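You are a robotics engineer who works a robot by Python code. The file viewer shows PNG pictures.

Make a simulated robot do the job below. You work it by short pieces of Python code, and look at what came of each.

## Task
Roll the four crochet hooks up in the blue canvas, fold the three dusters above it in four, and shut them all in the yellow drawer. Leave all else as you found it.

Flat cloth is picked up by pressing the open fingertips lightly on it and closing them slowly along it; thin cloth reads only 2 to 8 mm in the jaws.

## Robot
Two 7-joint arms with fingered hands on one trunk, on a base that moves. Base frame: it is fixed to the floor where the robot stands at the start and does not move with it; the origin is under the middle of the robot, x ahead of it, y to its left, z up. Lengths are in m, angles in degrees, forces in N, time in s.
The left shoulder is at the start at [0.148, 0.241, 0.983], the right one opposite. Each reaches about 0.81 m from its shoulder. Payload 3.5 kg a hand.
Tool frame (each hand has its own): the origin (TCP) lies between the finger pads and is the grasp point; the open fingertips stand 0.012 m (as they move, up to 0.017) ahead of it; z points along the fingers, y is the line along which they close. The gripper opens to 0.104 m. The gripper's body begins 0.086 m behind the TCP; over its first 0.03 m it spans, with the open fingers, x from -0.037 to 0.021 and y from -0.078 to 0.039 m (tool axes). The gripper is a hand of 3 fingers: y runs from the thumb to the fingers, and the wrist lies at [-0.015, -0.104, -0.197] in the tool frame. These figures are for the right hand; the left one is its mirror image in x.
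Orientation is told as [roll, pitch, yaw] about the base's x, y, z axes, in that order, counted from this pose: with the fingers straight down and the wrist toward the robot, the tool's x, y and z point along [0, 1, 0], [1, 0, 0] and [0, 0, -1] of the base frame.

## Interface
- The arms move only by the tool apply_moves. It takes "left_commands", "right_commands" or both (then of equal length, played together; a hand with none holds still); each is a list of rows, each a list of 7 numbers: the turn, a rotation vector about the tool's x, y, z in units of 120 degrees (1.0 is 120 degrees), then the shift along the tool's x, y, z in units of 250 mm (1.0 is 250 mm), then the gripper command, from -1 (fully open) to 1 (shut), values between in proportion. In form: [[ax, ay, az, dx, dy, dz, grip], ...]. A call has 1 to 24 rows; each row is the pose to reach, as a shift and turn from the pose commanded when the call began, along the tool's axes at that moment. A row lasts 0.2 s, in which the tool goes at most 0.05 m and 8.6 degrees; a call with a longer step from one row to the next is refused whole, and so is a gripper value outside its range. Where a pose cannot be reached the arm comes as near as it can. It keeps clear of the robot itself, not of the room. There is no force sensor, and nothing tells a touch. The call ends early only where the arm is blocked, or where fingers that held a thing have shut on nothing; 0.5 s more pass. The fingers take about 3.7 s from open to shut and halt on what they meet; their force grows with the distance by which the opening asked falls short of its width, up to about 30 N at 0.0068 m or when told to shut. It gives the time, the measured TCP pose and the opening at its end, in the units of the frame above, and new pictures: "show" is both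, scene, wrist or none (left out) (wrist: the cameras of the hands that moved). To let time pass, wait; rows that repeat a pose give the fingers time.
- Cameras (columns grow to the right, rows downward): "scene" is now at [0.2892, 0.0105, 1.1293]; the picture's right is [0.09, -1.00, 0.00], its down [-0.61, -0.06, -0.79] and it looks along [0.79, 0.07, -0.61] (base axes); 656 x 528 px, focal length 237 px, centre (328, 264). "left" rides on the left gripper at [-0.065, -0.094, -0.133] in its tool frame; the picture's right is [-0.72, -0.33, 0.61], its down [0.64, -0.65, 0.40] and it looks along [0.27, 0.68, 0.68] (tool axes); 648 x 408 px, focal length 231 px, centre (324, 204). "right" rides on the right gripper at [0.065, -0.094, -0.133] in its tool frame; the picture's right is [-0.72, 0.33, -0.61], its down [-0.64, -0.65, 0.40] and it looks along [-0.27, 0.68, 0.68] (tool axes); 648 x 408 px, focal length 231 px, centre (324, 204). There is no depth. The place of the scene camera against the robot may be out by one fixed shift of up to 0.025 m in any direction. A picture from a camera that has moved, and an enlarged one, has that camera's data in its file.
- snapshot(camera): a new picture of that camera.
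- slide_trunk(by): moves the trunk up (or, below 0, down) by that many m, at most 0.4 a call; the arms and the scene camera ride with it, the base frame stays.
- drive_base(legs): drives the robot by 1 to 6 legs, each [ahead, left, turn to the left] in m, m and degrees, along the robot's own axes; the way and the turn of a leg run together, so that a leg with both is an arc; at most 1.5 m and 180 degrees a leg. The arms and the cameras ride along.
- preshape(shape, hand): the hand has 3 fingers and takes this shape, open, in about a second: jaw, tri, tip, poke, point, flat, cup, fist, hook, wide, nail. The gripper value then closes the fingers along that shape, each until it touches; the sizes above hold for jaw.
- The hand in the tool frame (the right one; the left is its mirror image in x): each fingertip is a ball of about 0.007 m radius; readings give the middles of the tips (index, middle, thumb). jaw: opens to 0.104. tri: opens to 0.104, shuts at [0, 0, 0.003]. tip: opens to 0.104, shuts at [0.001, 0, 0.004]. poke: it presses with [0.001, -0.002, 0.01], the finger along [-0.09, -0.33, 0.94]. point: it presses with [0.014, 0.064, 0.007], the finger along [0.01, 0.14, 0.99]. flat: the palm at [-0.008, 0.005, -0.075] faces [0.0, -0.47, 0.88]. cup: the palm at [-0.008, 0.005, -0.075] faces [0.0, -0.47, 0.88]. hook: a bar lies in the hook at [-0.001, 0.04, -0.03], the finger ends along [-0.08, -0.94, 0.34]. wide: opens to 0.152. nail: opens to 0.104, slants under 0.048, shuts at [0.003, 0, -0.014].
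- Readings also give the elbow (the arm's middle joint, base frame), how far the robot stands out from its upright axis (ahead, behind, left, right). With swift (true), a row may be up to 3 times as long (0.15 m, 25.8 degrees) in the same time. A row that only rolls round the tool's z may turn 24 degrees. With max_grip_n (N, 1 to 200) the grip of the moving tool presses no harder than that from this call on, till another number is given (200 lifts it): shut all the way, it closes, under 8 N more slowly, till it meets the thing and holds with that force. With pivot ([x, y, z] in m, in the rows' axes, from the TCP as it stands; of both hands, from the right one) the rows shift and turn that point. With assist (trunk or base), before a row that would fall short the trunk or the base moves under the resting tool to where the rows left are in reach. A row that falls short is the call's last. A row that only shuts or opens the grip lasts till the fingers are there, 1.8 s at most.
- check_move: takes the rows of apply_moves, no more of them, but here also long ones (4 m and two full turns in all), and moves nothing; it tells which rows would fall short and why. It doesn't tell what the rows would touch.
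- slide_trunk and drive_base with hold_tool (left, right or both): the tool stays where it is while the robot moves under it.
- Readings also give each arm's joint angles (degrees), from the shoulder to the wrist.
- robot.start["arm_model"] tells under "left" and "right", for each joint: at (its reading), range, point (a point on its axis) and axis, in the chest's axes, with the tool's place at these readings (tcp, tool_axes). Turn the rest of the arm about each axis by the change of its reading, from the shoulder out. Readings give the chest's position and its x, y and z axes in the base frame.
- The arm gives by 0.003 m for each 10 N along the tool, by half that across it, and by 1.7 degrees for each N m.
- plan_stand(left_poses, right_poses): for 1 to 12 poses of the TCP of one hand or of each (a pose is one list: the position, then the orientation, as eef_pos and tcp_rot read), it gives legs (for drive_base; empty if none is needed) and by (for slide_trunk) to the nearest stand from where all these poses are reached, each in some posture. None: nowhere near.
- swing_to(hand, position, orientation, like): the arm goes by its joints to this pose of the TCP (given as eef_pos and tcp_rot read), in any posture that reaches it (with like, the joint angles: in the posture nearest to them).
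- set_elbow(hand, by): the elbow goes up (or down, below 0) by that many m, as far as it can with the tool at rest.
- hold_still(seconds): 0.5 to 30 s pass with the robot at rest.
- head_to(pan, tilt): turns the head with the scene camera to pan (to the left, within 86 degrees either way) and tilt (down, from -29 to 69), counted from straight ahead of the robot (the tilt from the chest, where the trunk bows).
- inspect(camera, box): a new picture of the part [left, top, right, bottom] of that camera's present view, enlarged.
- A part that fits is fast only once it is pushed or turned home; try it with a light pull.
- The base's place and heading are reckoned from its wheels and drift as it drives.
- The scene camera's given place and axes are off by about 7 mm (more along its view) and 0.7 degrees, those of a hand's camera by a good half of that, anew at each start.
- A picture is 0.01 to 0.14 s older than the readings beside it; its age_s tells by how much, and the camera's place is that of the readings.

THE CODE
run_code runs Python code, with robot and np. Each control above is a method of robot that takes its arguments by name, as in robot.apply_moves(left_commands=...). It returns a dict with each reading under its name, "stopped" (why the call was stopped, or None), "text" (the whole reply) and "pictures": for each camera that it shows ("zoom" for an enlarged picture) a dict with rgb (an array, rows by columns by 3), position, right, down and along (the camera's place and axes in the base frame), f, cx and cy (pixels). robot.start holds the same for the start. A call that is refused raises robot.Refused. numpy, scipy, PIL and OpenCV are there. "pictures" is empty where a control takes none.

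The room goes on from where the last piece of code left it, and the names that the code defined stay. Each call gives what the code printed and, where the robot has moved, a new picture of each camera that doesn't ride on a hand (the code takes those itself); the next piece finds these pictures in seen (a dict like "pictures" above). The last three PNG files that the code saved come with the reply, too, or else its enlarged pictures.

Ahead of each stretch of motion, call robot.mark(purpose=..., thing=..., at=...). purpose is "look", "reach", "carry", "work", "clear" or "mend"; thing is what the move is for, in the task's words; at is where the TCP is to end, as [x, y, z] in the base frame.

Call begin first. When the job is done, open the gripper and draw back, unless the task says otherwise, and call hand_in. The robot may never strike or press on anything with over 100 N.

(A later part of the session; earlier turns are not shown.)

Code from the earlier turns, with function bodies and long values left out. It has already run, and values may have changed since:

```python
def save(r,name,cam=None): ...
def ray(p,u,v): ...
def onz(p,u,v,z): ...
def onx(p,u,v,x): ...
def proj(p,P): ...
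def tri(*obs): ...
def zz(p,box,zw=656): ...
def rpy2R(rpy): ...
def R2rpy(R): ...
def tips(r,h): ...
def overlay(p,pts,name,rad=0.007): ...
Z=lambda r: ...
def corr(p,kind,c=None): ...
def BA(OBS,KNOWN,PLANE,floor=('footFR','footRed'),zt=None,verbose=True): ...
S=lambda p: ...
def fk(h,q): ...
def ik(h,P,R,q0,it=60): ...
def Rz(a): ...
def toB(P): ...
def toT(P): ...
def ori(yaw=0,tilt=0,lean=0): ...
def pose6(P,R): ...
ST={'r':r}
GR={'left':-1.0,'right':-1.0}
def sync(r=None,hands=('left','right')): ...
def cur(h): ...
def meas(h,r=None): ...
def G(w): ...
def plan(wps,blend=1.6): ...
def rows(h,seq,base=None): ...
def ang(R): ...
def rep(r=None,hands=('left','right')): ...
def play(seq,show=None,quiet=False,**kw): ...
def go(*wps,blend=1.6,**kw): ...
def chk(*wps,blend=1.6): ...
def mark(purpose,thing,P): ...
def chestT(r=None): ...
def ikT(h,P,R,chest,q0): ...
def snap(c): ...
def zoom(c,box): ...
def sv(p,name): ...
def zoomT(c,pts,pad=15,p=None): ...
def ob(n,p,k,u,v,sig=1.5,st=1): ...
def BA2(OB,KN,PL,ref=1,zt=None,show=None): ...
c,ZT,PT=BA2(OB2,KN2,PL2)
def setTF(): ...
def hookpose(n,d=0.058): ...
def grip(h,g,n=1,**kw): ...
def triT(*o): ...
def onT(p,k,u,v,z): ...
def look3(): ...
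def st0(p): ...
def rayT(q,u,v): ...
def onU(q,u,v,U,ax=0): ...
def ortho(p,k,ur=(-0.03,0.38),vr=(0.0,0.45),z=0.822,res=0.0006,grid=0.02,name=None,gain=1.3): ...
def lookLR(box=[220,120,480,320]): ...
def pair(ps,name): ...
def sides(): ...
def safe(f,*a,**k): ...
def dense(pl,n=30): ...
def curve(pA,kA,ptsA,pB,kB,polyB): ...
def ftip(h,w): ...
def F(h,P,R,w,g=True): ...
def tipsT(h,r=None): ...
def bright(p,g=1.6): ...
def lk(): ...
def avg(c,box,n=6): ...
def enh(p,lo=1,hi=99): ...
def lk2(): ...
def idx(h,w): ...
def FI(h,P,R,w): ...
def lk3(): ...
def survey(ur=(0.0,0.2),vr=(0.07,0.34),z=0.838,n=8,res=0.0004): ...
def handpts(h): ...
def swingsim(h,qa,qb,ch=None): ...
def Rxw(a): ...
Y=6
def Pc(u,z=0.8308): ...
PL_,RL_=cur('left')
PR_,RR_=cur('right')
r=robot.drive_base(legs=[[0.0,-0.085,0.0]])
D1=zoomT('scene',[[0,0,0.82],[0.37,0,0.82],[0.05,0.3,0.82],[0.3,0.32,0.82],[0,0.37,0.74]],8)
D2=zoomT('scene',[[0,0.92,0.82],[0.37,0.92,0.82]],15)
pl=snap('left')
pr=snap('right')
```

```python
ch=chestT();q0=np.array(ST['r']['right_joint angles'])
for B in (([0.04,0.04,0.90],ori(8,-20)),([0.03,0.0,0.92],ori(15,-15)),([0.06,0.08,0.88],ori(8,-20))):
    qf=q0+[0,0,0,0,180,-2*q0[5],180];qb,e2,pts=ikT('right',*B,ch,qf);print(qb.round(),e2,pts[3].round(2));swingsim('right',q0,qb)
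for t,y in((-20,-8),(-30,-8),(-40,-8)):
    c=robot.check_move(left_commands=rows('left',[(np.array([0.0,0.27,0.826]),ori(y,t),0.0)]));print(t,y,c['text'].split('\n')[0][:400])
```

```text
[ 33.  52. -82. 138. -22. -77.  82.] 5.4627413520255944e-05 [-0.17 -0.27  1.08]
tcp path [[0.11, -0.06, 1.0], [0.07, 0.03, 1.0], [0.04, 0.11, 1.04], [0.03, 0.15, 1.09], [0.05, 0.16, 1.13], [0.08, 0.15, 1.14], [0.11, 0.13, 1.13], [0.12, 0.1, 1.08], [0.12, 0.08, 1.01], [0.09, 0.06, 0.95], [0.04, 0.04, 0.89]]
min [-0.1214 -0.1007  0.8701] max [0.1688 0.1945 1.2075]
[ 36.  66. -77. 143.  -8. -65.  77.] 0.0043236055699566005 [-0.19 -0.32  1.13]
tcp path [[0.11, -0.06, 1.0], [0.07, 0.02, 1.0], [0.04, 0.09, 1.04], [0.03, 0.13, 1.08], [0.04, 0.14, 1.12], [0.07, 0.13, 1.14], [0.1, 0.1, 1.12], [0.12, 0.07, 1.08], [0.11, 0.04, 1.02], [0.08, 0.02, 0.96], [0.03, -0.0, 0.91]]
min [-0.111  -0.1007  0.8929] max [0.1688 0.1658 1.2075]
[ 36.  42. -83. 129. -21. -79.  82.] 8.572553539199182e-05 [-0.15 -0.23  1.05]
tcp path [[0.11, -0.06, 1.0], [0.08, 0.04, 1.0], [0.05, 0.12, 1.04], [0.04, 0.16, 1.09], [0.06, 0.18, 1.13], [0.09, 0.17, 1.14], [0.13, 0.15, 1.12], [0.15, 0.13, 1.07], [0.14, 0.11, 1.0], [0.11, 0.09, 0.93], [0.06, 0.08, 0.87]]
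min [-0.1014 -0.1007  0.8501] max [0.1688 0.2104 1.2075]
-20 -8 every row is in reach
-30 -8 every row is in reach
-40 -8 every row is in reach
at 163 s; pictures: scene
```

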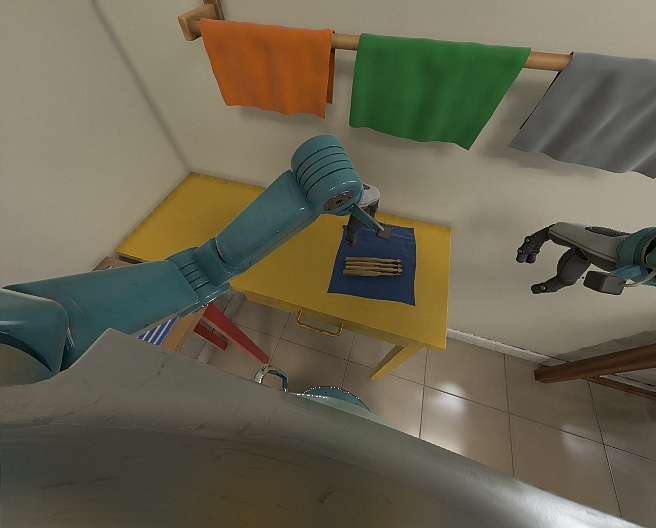

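```python
RL,RR=ori(-6,6),ori(6,6)
mark('reach','blue canvas',F('left',[0.074,0.272,0.85],RL,0.045)[0])
r=go(dict(L=F('left',[0.074,0.272,0.856],RL,0.045)))
B=(np.array([0.06,0.07,0.89]),ori(8,-8));qf=q0+[0,0,0,0,180,-2*q0[5],180];qb,e2,pts=ikT('right',*B,chestT(),qf);print(qb);swingsim('right',q0,qb)
p6=[float(x) for x in pose6(*B)]
mark('reach','blue canvas',B[0])
r=robot.swing_to(hand='right',position=p6[:3],orientation=p6[3:],like=[float(x) for x in qb]);ST['r']=r;sync(hands=['right']);rep();print(r['text'][-300:])
```

```text
rows 6 clock 164.7
left T [0.0445 0.2726 0.8624] yaw,tilt,lean [-6.   5.9  0.1] err [-0.4  0.1 -0.7] w 0.0445 elb [-0.18  0.52  0.98] q [18.7, 21.6, -48.7, 123.0, 2.3, -93.2, 47.3]
[ 44.2503  42.7045 -80.9632 131.177    1.3339 -82.3916  77.4072]
tcp path [[0.11, -0.07, 1.0], [0.07, 0.04, 1.01], [0.05, 0.12, 1.05], [0.04, 0.16, 1.12], [0.07, 0.17, 1.16], [0.11, 0.16, 1.18], [0.15, 0.14, 1.15], [0.17, 0.11, 1.09], [0.16, 0.1, 1.01], [0.12, 0.08, 0.94], [0.06, 0.07, 0.88]]
min [-0.0672 -0.1014  0.8718] max [0.1805 0.2049 1.2143]
left T [0.0449 0.2723 0.863 ] yaw,tilt,lean [-6.1  6.   0.1] err [-0.1 -0.3 -0.1] w 0.0445 elb [-0.18  0.52  0.98] q [18.8, 21.5, -48.7, 122.9, 2.4, -93.3, 47.3]
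right T [0.06   0.0699 0.89  ] yaw,tilt,lean [ 7.8 -8.   0.1] err [0. 0. 0.] w 0.0452 elb [-0.12 -0.24  1.08] q [45.2, 42.8, -82.1, 131.2, 1.5, -82.4, 78.5]
 -0.446, 1.077]
trunk travel left (down, up): [-0.354, 0.4]
robot x, y, heading: [0.2907, -0.0104, -5.2]
stands out: [0.45, 0.24, 0.4, 0.49]
chest position: [0.3243, -0.0067, 1.2604]
chest axes: [[0.9921, -0.0897, -0.088], [0.0901, 0.9959, 0.0], [0.0876, -0.008, 0.9961]]
head pan, tilt: [18.0, 57.9]
at 169 s; pictures: scene
```

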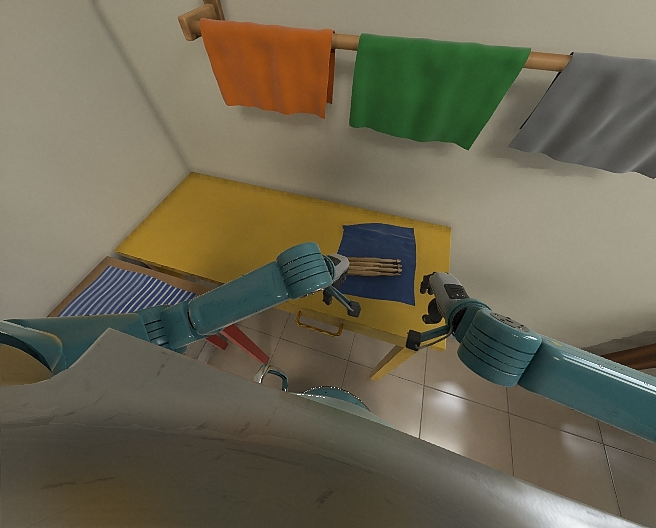

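```python
W=[dict(L=F('left',[0.074,0.272,0.845],RL,0.045),R=F('right',[0.099,0.099,0.845],RR,0.045)),dict(L=F('left',[0.074,0.272,0.827],RL,0.045),R=F('right',[0.099,0.099,0.827],RR,0.045),v=0.009),dict(n=0.6),
 dict(L=F('left',[0.022,0.273,0.827],RL,0.045),R=F('right',[0.022,0.098,0.827],RR,0.045),v=0.012)]
W2=[dict(L=F('left',[0.002,0.273,0.827],ori(-7,-40),0.04),R=F('right',[0.002,0.098,0.827],ori(7,-40),0.04))]
chk(*W,*W2,blend=0.8)
mark('work','blue canvas',F('left',[0.022,0.273,0.827],RL,0.045)[0])
r=go(*W,blend=0.8);print(tipsT('left'),tipsT('right'))
c_,a,b=survey(ur=(-0.04,0.30),vr=(0.03,0.33),z=0.821,n=2,res=0.0006)
```

```text
18 rows: every row is in reach
left fingertips at the last pose, as now bent (base frame): [[0.624, 0.045, 0.828], [0.629, 0.062, 0.829], [0.58, 0.061, 0.79]]
right fingertips at the last pose, as now bent (base frame): [[0.611, -0.112, 0.828], [0.612, -0.129, 0.829], [0.564, -0.12, 0.79]]
rows 12 clock 172.2
left T [-0.0061  0.2727  0.8355] yaw,tilt,lean [-6.1  5.7  0.1] err [ 1.  -0.8  1.4] w 0.0448 elb [-0.23  0.53  0.98] q [10.8, 24.8, -53.4, 126.7, -5.2, -89.9, 51.7]
right T [-0.0063  0.0971  0.8349] yaw,tilt,lean [6.1 5.7 0. ] err [ 0.8 -0.3  0.8] w 0.0448 elb [-0.12 -0.2   1.04] q [40.0, 35.1, -84.5, 126.7, 7.2, -88.7, 80.2]
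[[ 0.0224  0.2642  0.8279]
 [ 0.0246  0.2797  0.8284]
 [-0.0372  0.2762  0.8354]] [[ 0.021   0.1062  0.8283]
 [ 0.0244  0.0888  0.8277]
 [-0.0368  0.0937  0.8355]]
at 172 s; pictures: scene, a.png, b.png, c.png
```

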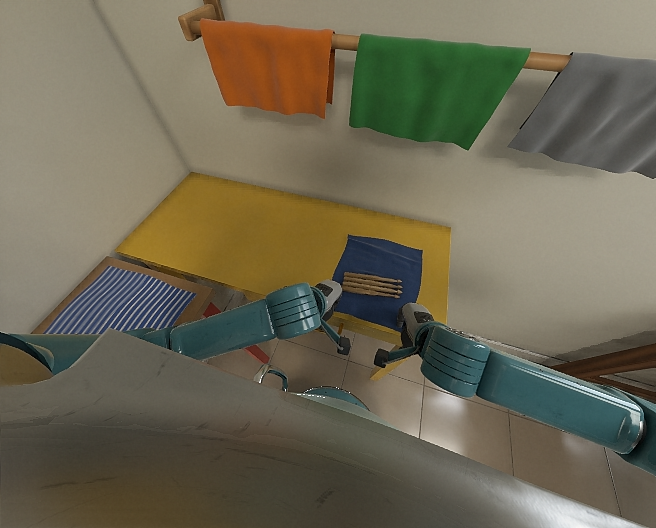

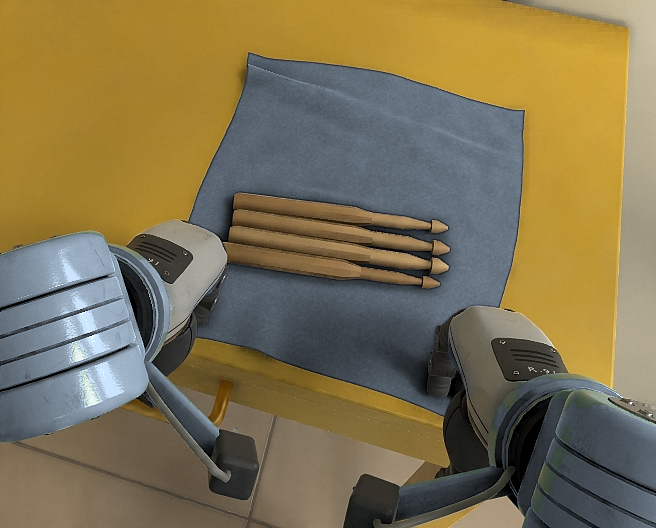

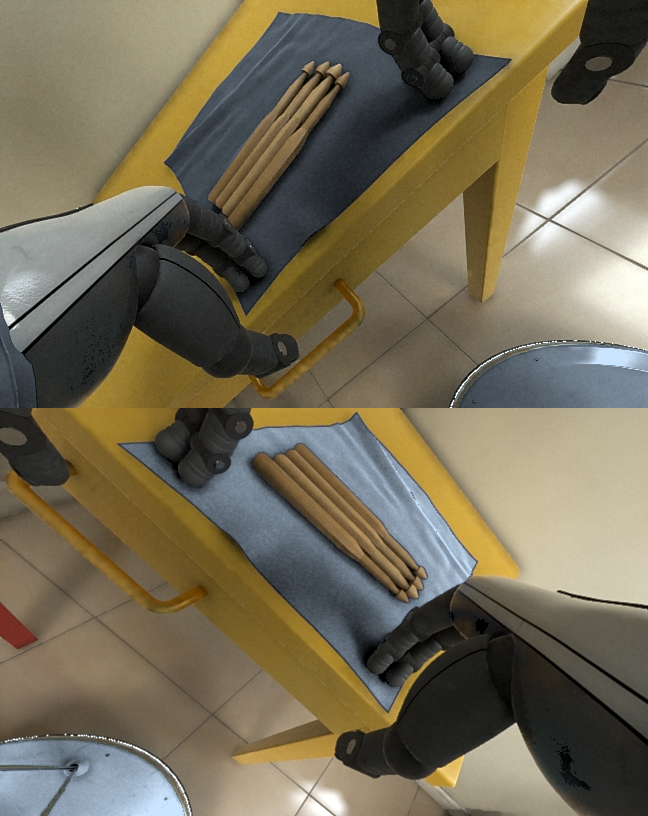

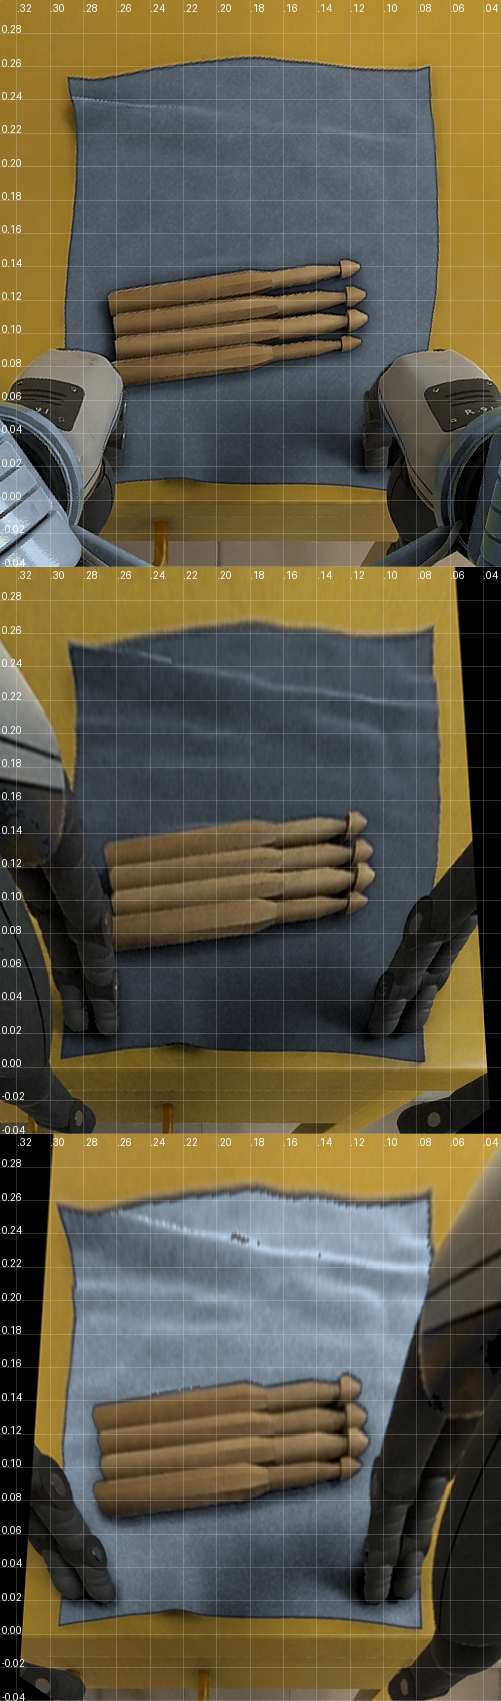

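```python
RL,RR=ori(-7,-40),ori(7,-40)
mark('reach','blue canvas',F('left',[0.002,0.273,0.827],RL,0.04)[0])
r=go(dict(L=F('left',[0.023,0.273,0.833],ori(-6,0),0.045),R=F('right',[0.022,0.098,0.833],ori(6,0),0.045)),dict(L=F('left',[0.0255,0.273,0.833],RL,0.045),R=F('right',[0.024,0.098,0.833],RR,0.045)),dict(L=F('left',[0.0255,0.273,0.8262],RL,0.045),R=F('right',[0.024,0.098,0.8262],RR,0.045),v=0.005),dict(n=0.6),
 dict(L=F('left',[0.002,0.273,0.8262],RL,0.03),R=F('right',[0.002,0.098,0.8262],RR,0.03),v=0.007),blend=0.8);print(tipsT('left'),tipsT('right'))
def lk4():
    pair([bright(zoom('left',[270,170,430,320])),bright(zoom('right',[218,170,378,320]))],'a');pair([bright(snap('left'),1.3),bright(snap('right'),1.3)],'b')
lk4()
```

```text
rows 12 clock 175.1
left T [-0.0173  0.2726  0.8154] yaw,tilt,lean [ -7.1 -40.1  -0.1] err [ 0.3 -0.2  0.3] w 0.0327 elb [-0.31  0.56  0.99] q [-6.7, 31.1, -65.9, 109.9, -81.2, -60.7, 98.0]
right T [-0.0179  0.0976  0.8152] yaw,tilt,lean [  7.  -39.9   0.1] err [-0.4 -0.6  0.1] w 0.0338 elb [-0.19 -0.2   1.01] q [24.9, 33.9, -104.3, 110.2, -65.0, -87.5, 106.6]
[[ 0.0021  0.2644  0.827 ]
 [ 0.0057  0.2814  0.8284]
 [-0.0338  0.2742  0.7986]] [[ 0.0016  0.106   0.8285]
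 [ 0.0044  0.0888  0.8277]
 [-0.0329  0.0954  0.7992]]
at 175 s; pictures: scene, a.png, b.png
```

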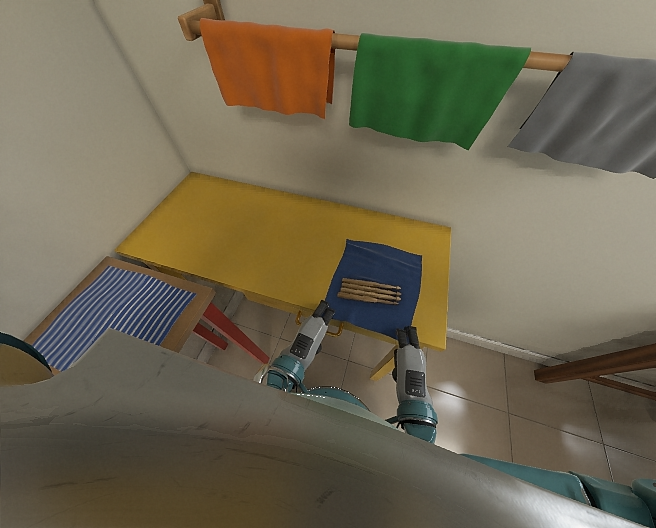

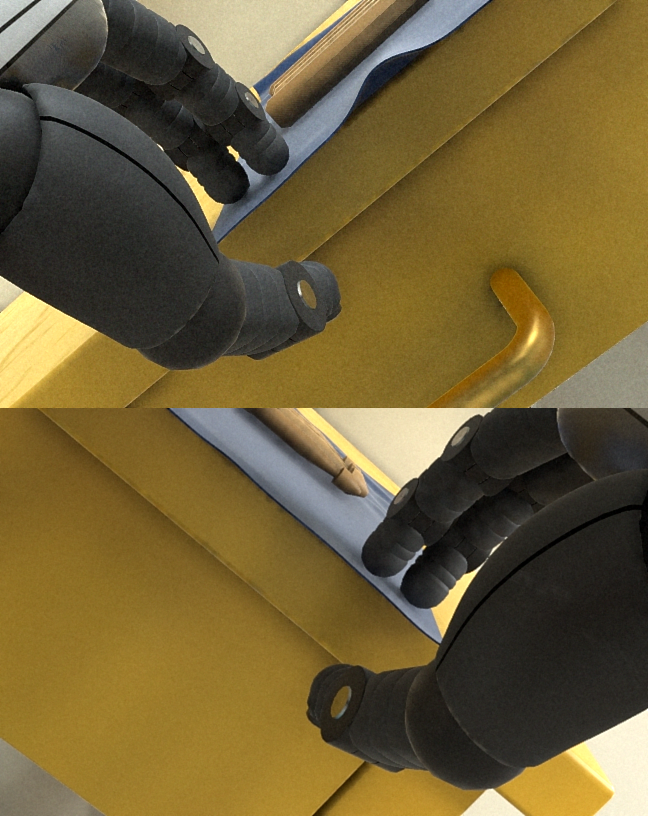

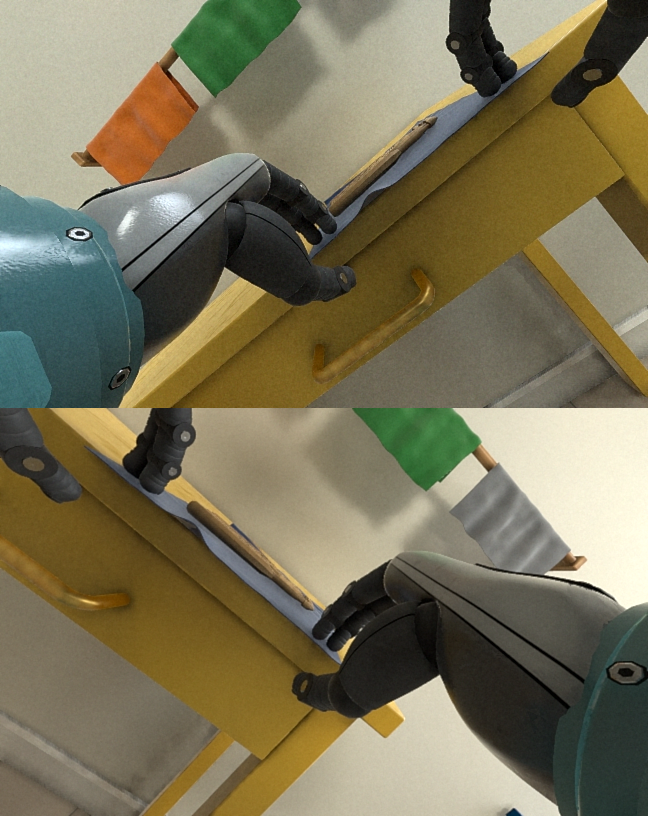

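```python
c_=zoom('scene',[310,275,430,370]);ortho(c_,'scene',ur=(-0.04,0.12),vr=(0.05,0.32),z=0.821,res=0.0004,grid=0.01,name='a')
pl=snap('left');pr=snap('right')
print(triT((pl,'left',549,51),(pr,'right',340,252)) )
```

```text
(array([-0.0327,  0.0894,  0.8266]), [0.0006, 0.0006])
at 175 s; pictures: a.png
```

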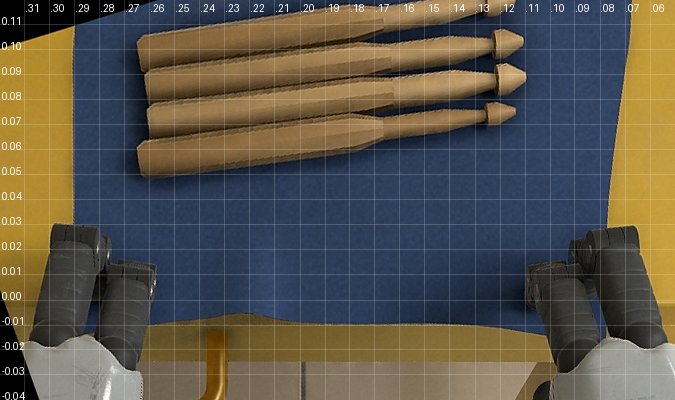

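```python
def FF(uL,uR,z,w,**k):return dict(L=F('left',[uL,0.273,z],RL,w),R=F('right',[uR,0.098,z],RR,w),**k)
r=go(FF(0.002,0.002,0.832,0.03,n=1),FF(0.010,0.006,0.832,0.03,n=1),FF(0.010,0.006,0.826,0.03,n=1.3),FF(0.001,0.001,0.826,0.03,n=2),FF(0.001,0.001,0.8265,0.008,gv=0.09),blend=0.5,max_grip_n=8);print(tipsT('left'),tipsT('right'))
lk4()
```

```text
rows 11 clock 177.9
left T [-0.0101  0.2716  0.823 ] yaw,tilt,lean [ -7.  -40.2   0. ] err [ 0.1 -0.3  0.5] w 0.0106 elb [-0.31  0.56  0.99] q [-6.4, 31.0, -65.0, 111.4, -79.6, -60.1, 95.9]
right T [-0.0104  0.0989  0.8233] yaw,tilt,lean [  7.  -40.    0.1] err [-0.2 -0.2  0.8] w 0.0106 elb [-0.19 -0.2   1.01] q [25.5, 34.3, -103.1, 111.7, -64.2, -86.8, 105.1]
[[-0.0001  0.2649  0.8261]
 [ 0.0026  0.2811  0.8276]
 [-0.0177  0.2714  0.8129]] [[-0.0022  0.1065  0.8265]
 [ 0.0012  0.0893  0.8286]
 [-0.014   0.0996  0.8191]]
at 178 s; pictures: scene, a.png, b.png
```

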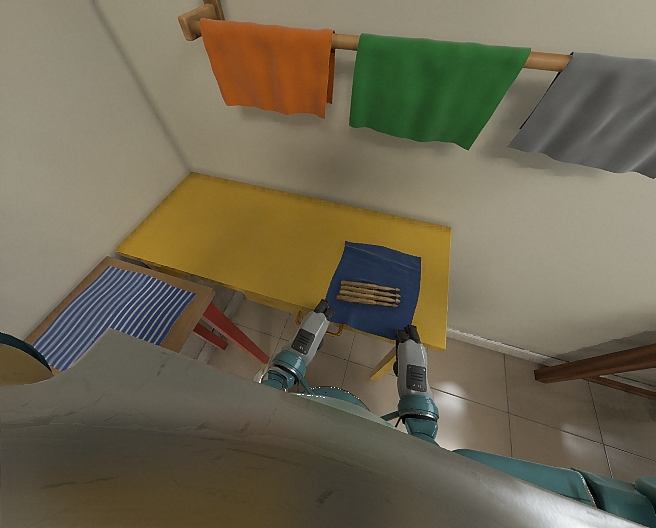

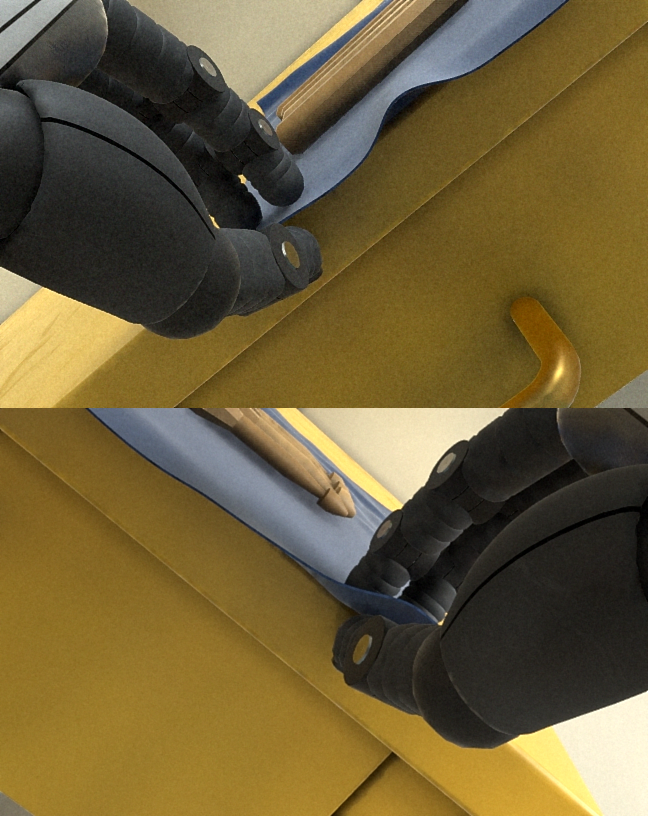

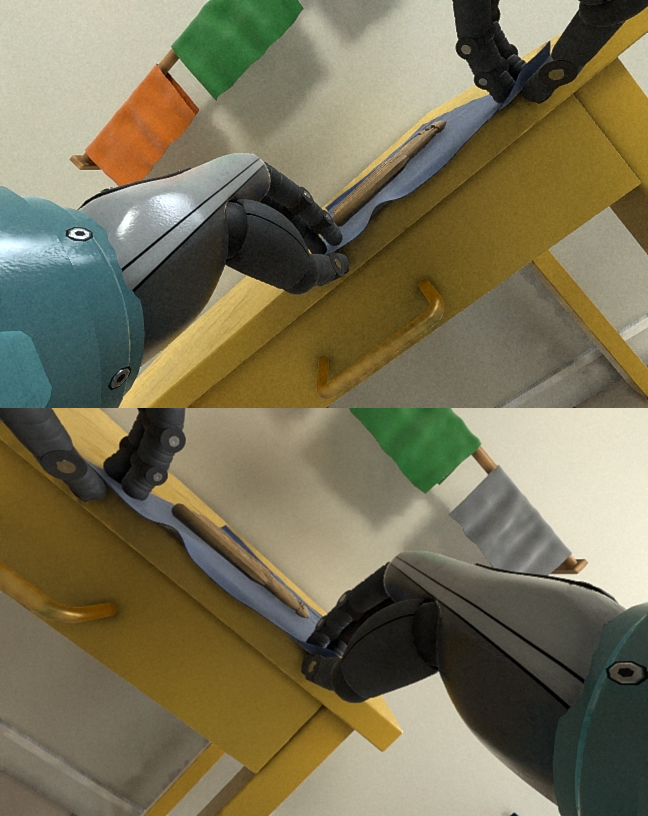

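```python
r=safe(go,dict(L=(np.array([-0.0075,0.2715,0.8245]),None,1.0),R=(np.array([-0.0075,0.099,0.8245]),None,1.0),gv=0.08),dict(n=1),blend=0.5,max_grip_n=8);GR.update(left=1.0,right=1.0);print(r['left_fingertips'],r['right_fingertips'])
lk4()
```

```text
rows 4 clock 179.4
left T [-0.0078  0.2707  0.8246] yaw,tilt,lean [ -7.1 -40.2  -0.1] err [-0.3 -0.8  0.1] w 0.008 elb [-0.31  0.56  0.99] q [-6.1, 30.9, -64.8, 111.6, -79.1, -59.9, 95.4]
right T [-0.0082  0.0986  0.8251] yaw,tilt,lean [  7.1 -39.9   0.1] err [-0.7 -0.4  0.6] w 0.0049 elb [-0.18 -0.2   1.01] q [26.7, 34.3, -104.0, 112.2, -63.3, -87.3, 105.2]
[[-0.006, 0.0077, 0.0031], [0.0106, 0.0075, 0.0035], [-0.0015, -0.0062, 0.0015]] [[0.0063, 0.0084, 0.0031], [-0.0108, 0.0078, 0.0031], [-0.0002, -0.0051, 0.0006]]
at 179 s; pictures: scene, a.png, b.png
```

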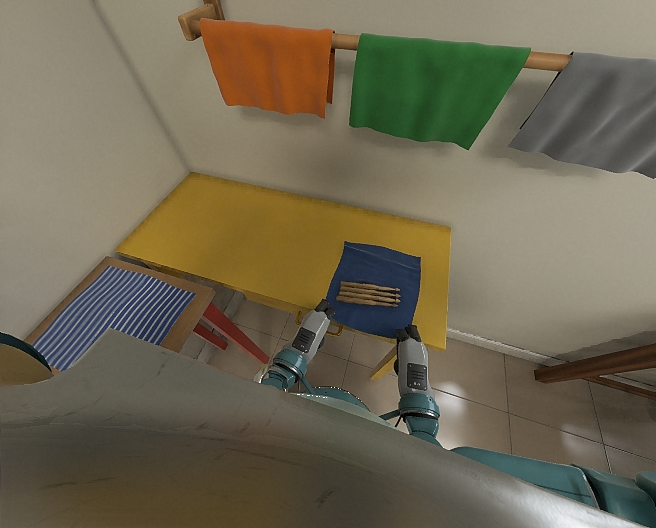

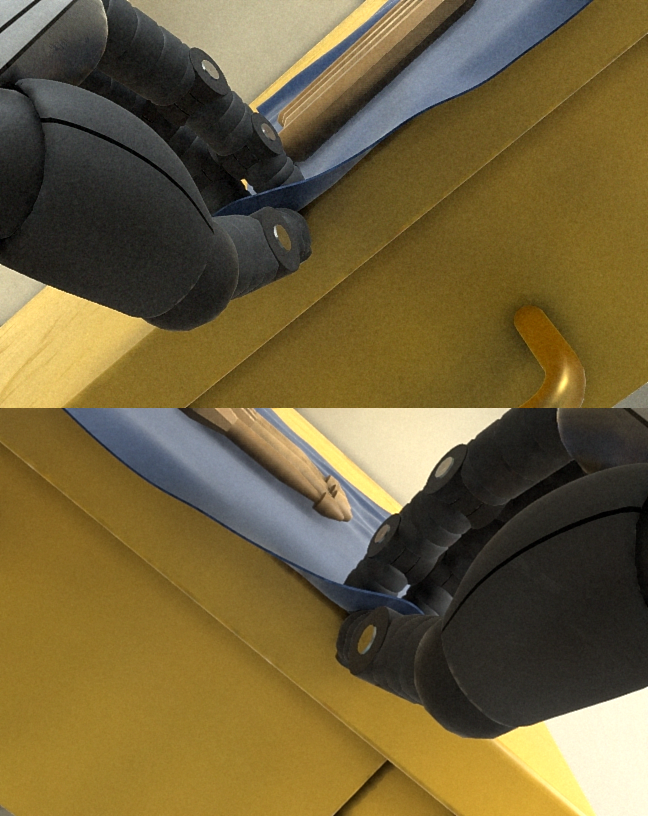

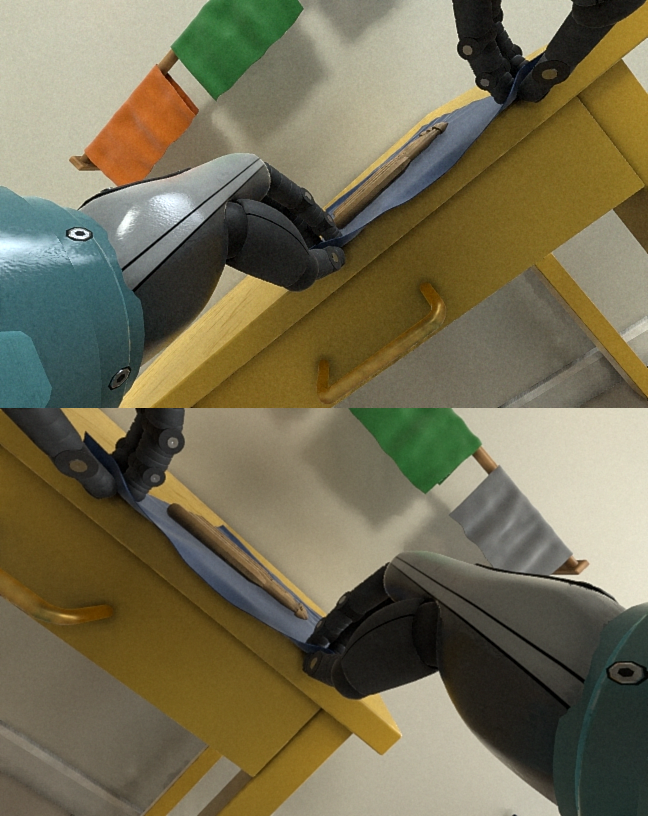

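```python
def LR(u,z,t,ln,vl=0.2745,vr=0.0955,uR=None,g=None,yw=7,**k):
    return dict(L=([u,vl,z],Rxw(-ln)@ori(-yw,t),g),R=([u if uR is None else uR,vr,z],Rxw(ln)@ori(yw,t),g),**k)
W=[LR(0.002,0.852,-30,2,v=0.012),LR(0.03,0.875,-12,5,v=0.014),LR(0.065,0.880,8,7,yw=5,v=0.014),LR(0.095,0.868,25,7,yw=3,v=0.012),LR(0.116,0.854,38,7,yw=2,v=0.01)]
chk(*W)
mark('work','blue canvas',[0.116,0.2745,0.854])
r=safe(go,*W);print(r['left_fingertips'],r['right_fingertips'])
pair([bright(snap('left'),1.3),bright(snap('right'),1.3)],'a');sv(bright(zoom('scene',[315,225,440,325]),1.3),'b')
```

```text
15 rows: every row is in reach
left fingertips at the last pose, as now bent (base frame): [[0.742, 0.038, 0.848], [0.744, 0.055, 0.845], [0.733, 0.046, 0.857]]
right fingertips at the last pose, as now bent (base frame): [[0.728, -0.126, 0.847], [0.727, -0.142, 0.845], [0.718, -0.132, 0.856]]
rows 15 clock 183.1
left T [0.1159 0.2735 0.8545] yaw,tilt,lean [-1.9 37.7 -6.9] err [-0.1 -1.   0.5] w 0.0011 elb [-0.07  0.47  1.03] q [41.7, 11.6, -39.6, 80.8, 37.4, -99.6, 36.5]
right T [0.1158 0.0955 0.8544] yaw,tilt,lean [ 2.2 37.9  7. ] err [-0.2 -0.   0.4] w 0.0038 elb [-0.03 -0.15  1.11] q [61.7, 23.7, -74.7, 80.0, 65.3, -80.6, 50.3]
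[[-0.0072, 0.0067, 0.0037], [0.0107, 0.0046, 0.003], [0.0001, -0.0058, 0.0015]] [[0.0069, 0.0081, 0.0034], [-0.0109, 0.0051, 0.0015], [0.001, -0.0048, 0.0008]]
at 183 s; pictures: scene, a.png, b.png
```

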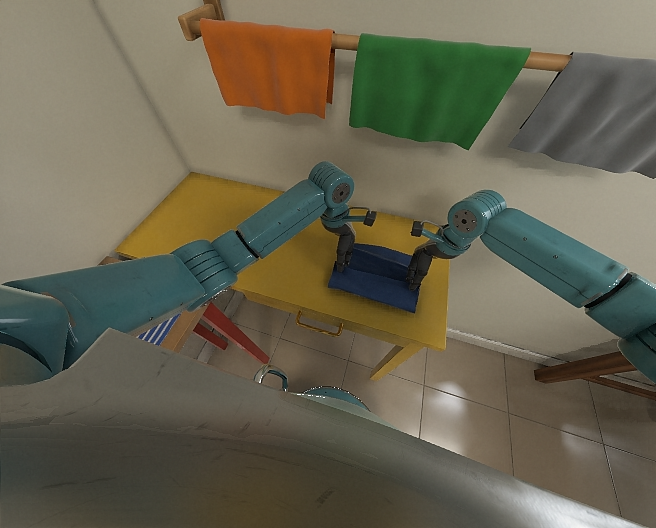

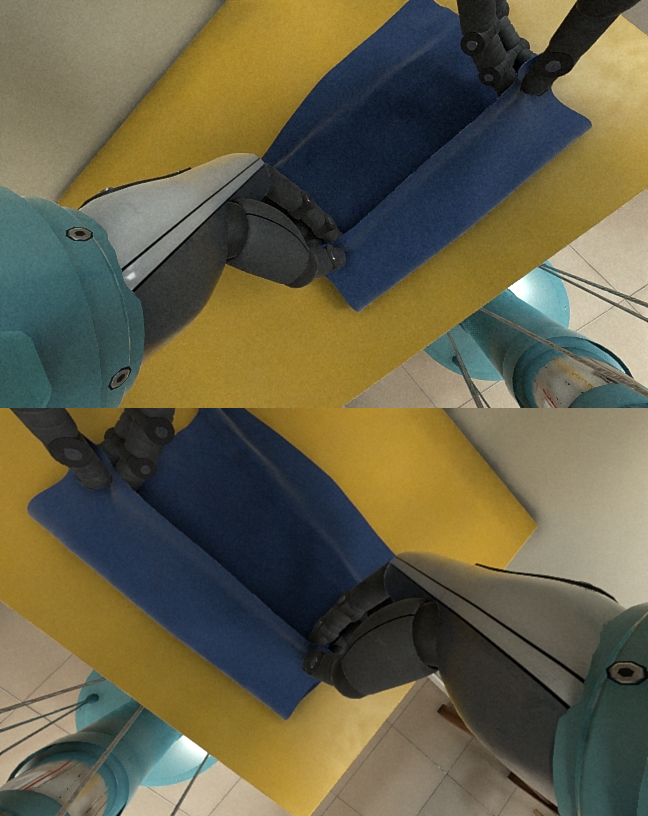

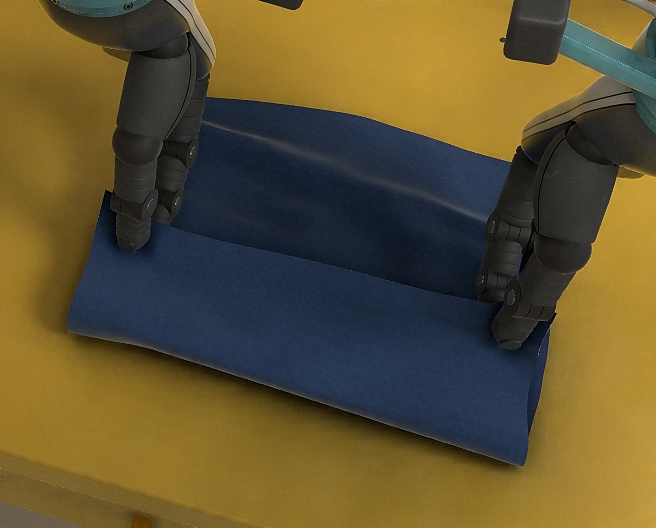

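```python
mark('clear','blue canvas',[0.15,0.30,0.90])
r=safe(go,LR(0.120,0.853,38,7,yw=2,g=G(0.024)),LR(0.142,0.856,35,7,yw=2,g=G(0.036),v=0.01),LR(0.145,0.895,18,7,vl=0.29,vr=0.08,yw=2,g=G(0.06),v=0.02),blend=1.0)
c_,a,b=survey(ur=(0.02,0.28),vr=(0.04,0.32),z=0.835,n=4,res=0.0006)
```

```text
rows 12 clock 186.8
left T [0.1455 0.2889 0.8955] yaw,tilt,lean [-2.1 17.6 -7.2] err [ 0.5 -1.1  0.5] w 0.0578 elb [-0.09  0.51  1.03] q [38.7, 19.9, -40.5, 100.1, 30.1, -92.7, 43.1]
right T [0.1448 0.0804 0.8947] yaw,tilt,lean [ 2.2 17.6  6.9] err [-0.2  0.4 -0.3] w 0.0574 elb [-0.05 -0.2   1.12] q [61.6, 33.2, -73.8, 99.9, 48.6, -76.0, 62.6]
at 187 s; pictures: scene, a.png, b.png, c.png
```

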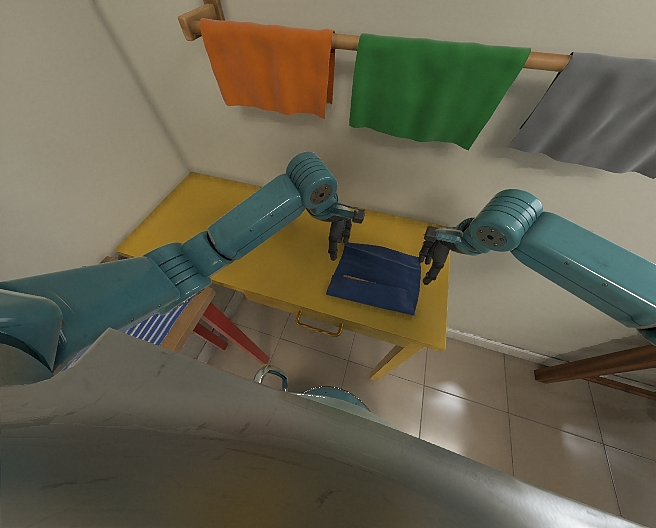

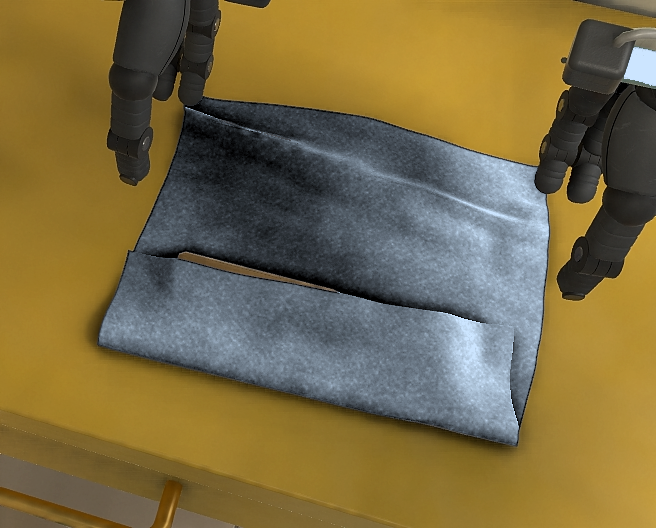

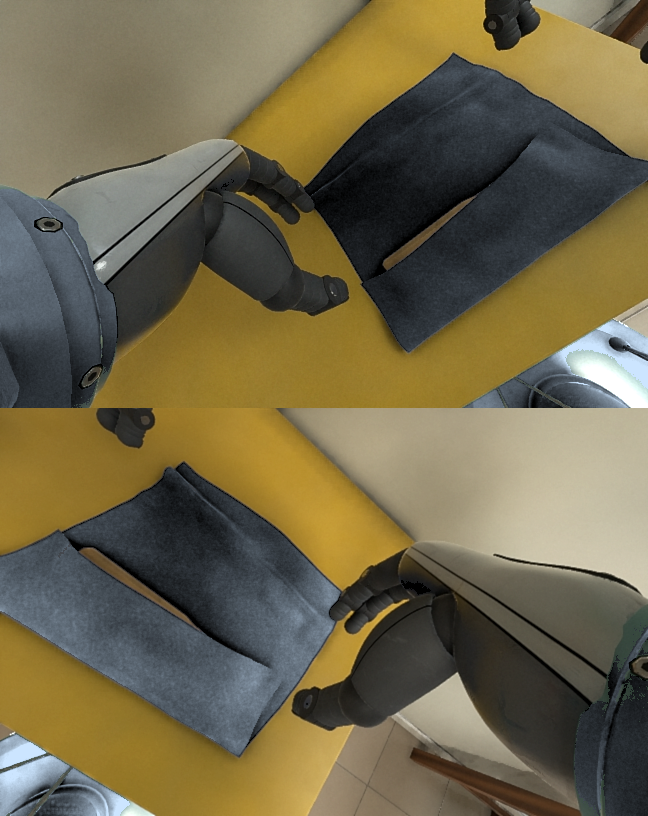

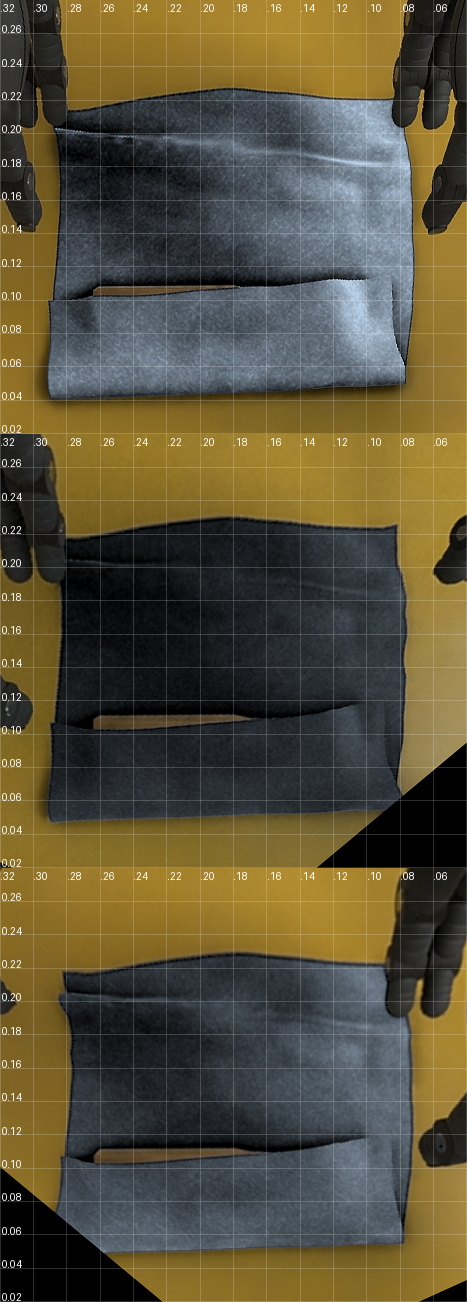

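```python
def TH(h,T,Fg,v,ln=16,yaw=0):
    du,dz=Fg[0]-T[0],(T[1]-Fg[1])/np.cos(np.radians(ln));w=np.hypot(du,dz)-0.0145
    t=np.degrees(np.arctan2(dz-0.001,du));R=Rz(yaw)@Rxw(-ln if h=='left' else ln)@ori(0,t)
    return (np.array([T[0],v,T[1]])-R@np.array([0,-(w/2+0.0075),0.003]),R,G(max(w,0.001)))
VL,VR=0.243,0.150
def TT(TL,FL,TR,FR,**k):return dict(L=TH('left',TL,FL,VL),R=TH('right',TR,FR,VR),**k)
W=[TT((0.062,0.862),(0.135,0.868),(0.064,0.862),(0.137,0.868)),TT((0.062,0.8415),(0.135,0.853),(0.064,0.8395),(0.137,0.852),v=0.007)]
chk(*W,TT((0.098,0.8415),(0.141,0.853),(0.098,0.8395),(0.142,0.852)),TT((0.145,0.8415),(0.168,0.8335),(0.145,0.8395),(0.168,0.8335)))
mark('work','blue canvas',TH('left',(0.098,0.8415),(0.141,0.853),VL)[0])
r=go(*W,blend=1.0);print(tipsT('left'),tipsT('right'))
def lk5():
    a=avg('left',[250,20,620,330],3);b=avg('right',[28,20,398,330],3);pair([enh(a),enh(b)],'a');c=avg('scene',[315,230,435,326],4);sv(enh(c),'b');return a,b,c
a,b,c_=lk5()
```

```text
18 rows: every row is in reach
left fingertips at the last pose, as now bent (base frame): [[0.809, -0.002, 0.828], [0.812, 0.014, 0.823], [0.741, 0.016, 0.849]]
right fingertips at the last pose, as now bent (base frame): [[0.804, -0.075, 0.83], [0.803, -0.091, 0.825], [0.731, -0.08, 0.845]]
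rows 8 clock 189.0
left T [0.0978 0.2448 0.8503] yaw,tilt,lean [  0.2  -9.8 -16. ] err [-0.3 -0.8 -0.3] w 0.0581 elb [-0.21  0.53  0.98] q [13.3, 23.1, -47.9, 116.1, -9.9, -65.6, 64.6]
right T [0.0997 0.1474 0.8491] yaw,tilt,lean [  0.4 -10.7  15.9] err [-0.4  0.1  0. ] w 0.0574 elb [-0.11 -0.19  1.04] q [41.6, 31.0, -82.0, 113.6, -7.0, -70.3, 95.6]
[[0.134  0.2396 0.8548]
 [0.1351 0.2554 0.8497]
 [0.0625 0.2419 0.842 ]] [[0.1359 0.1538 0.8538]
 [0.1376 0.137  0.8497]
 [0.0636 0.1496 0.8399]]
at 189 s; pictures: scene, a.png, b.png
```

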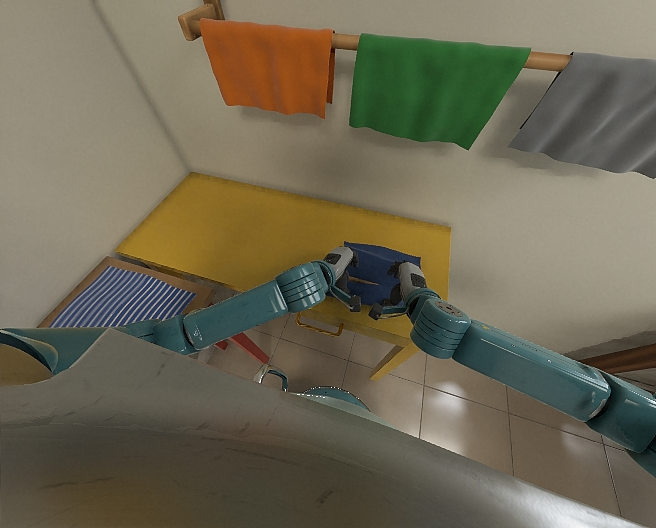

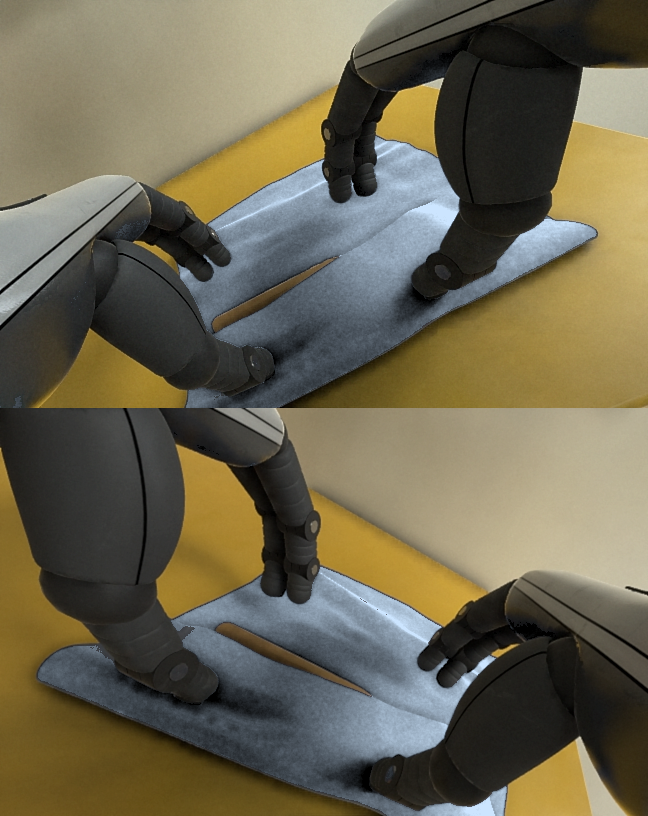

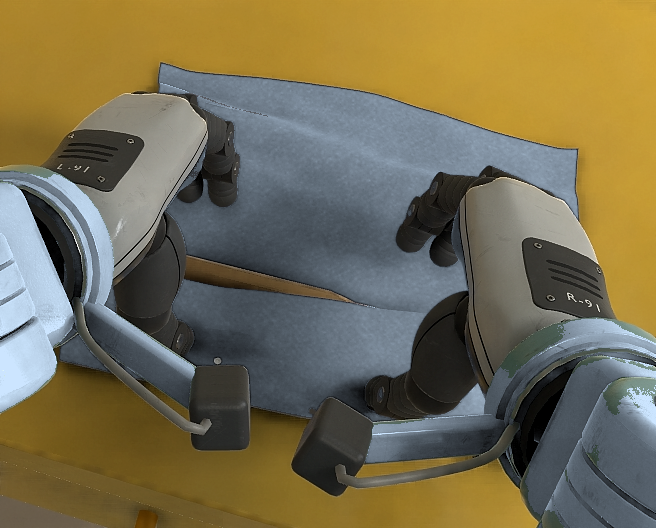

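```python
r=go(TT((0.062,0.8403),(0.135,0.852),(0.064,0.839),(0.137,0.851),n=1),TT((0.102,0.8405),(0.146,0.850),(0.099,0.839),(0.146,0.849),gv=0.08),blend=0.6);print(tipsT('left'),tipsT('right'))
a,b,c_=lk5()
```

```text
rows 9 clock 191.3
left T [0.1236 0.2444 0.8484] yaw,tilt,lean [ -0.1 -13.9 -15.8] err [ 0.2 -0.9 -0.2] w 0.0338 elb [-0.2   0.52  0.98] q [14.3, 21.5, -47.4, 111.6, -13.6, -60.9, 65.6]
right T [0.1215 0.1476 0.8472] yaw,tilt,lean [  0.3 -13.4  16. ] err [-0.4  0.  -0.1] w 0.0331 elb [-0.1  -0.18  1.04] q [42.6, 29.9, -82.2, 109.7, -9.2, -68.1, 97.0]
[[0.1472 0.239  0.8516]
 [0.1473 0.2556 0.8471]
 [0.1021 0.2417 0.8405]] [[0.1447 0.1534 0.8505]
 [0.1458 0.1368 0.8455]
 [0.0997 0.1494 0.8396]]
at 192 s; pictures: scene, a.png, b.png
```

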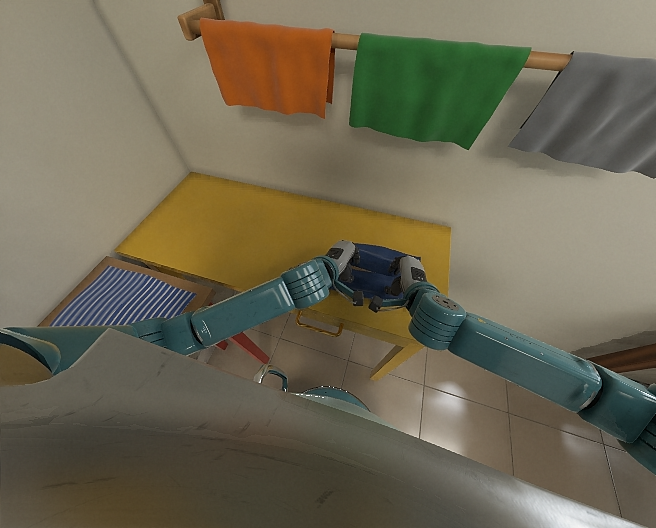

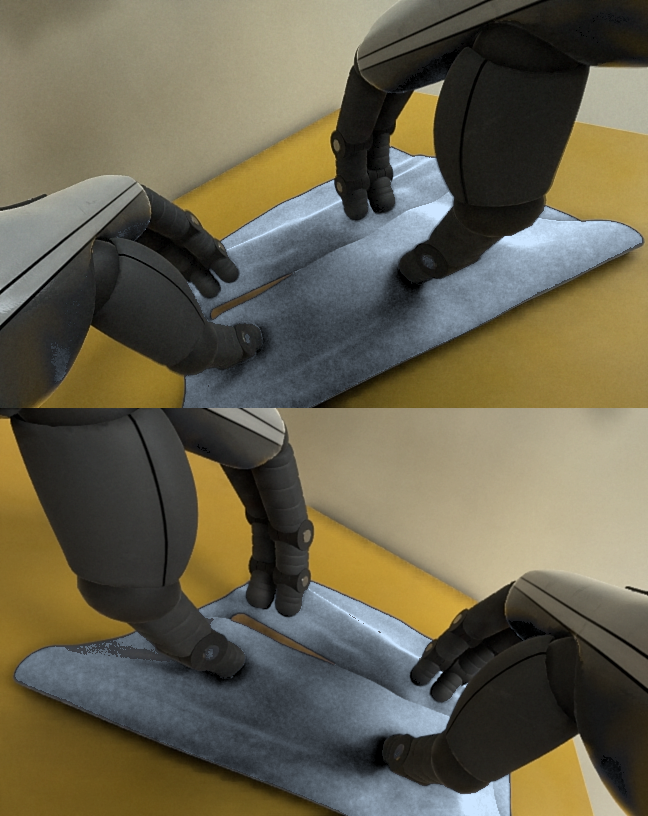

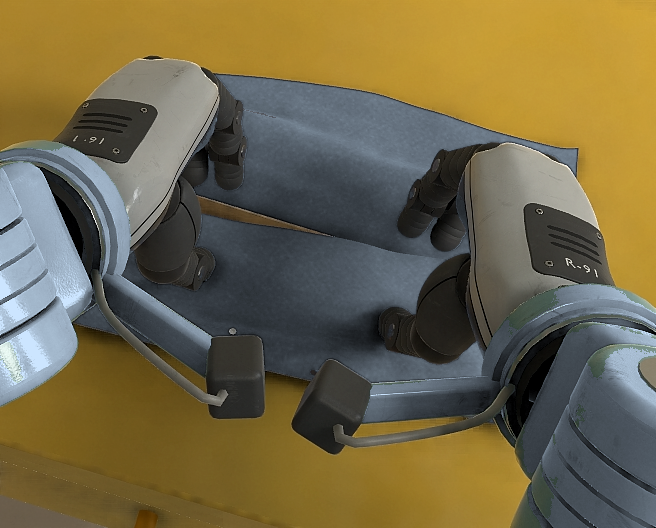

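```python
c_,a,b=survey(ur=(0.04,0.24),vr=(0.06,0.31),z=0.835,n=6,res=0.0004)
```

```text
at 192 s; pictures: a.png, b.png, c.png
```

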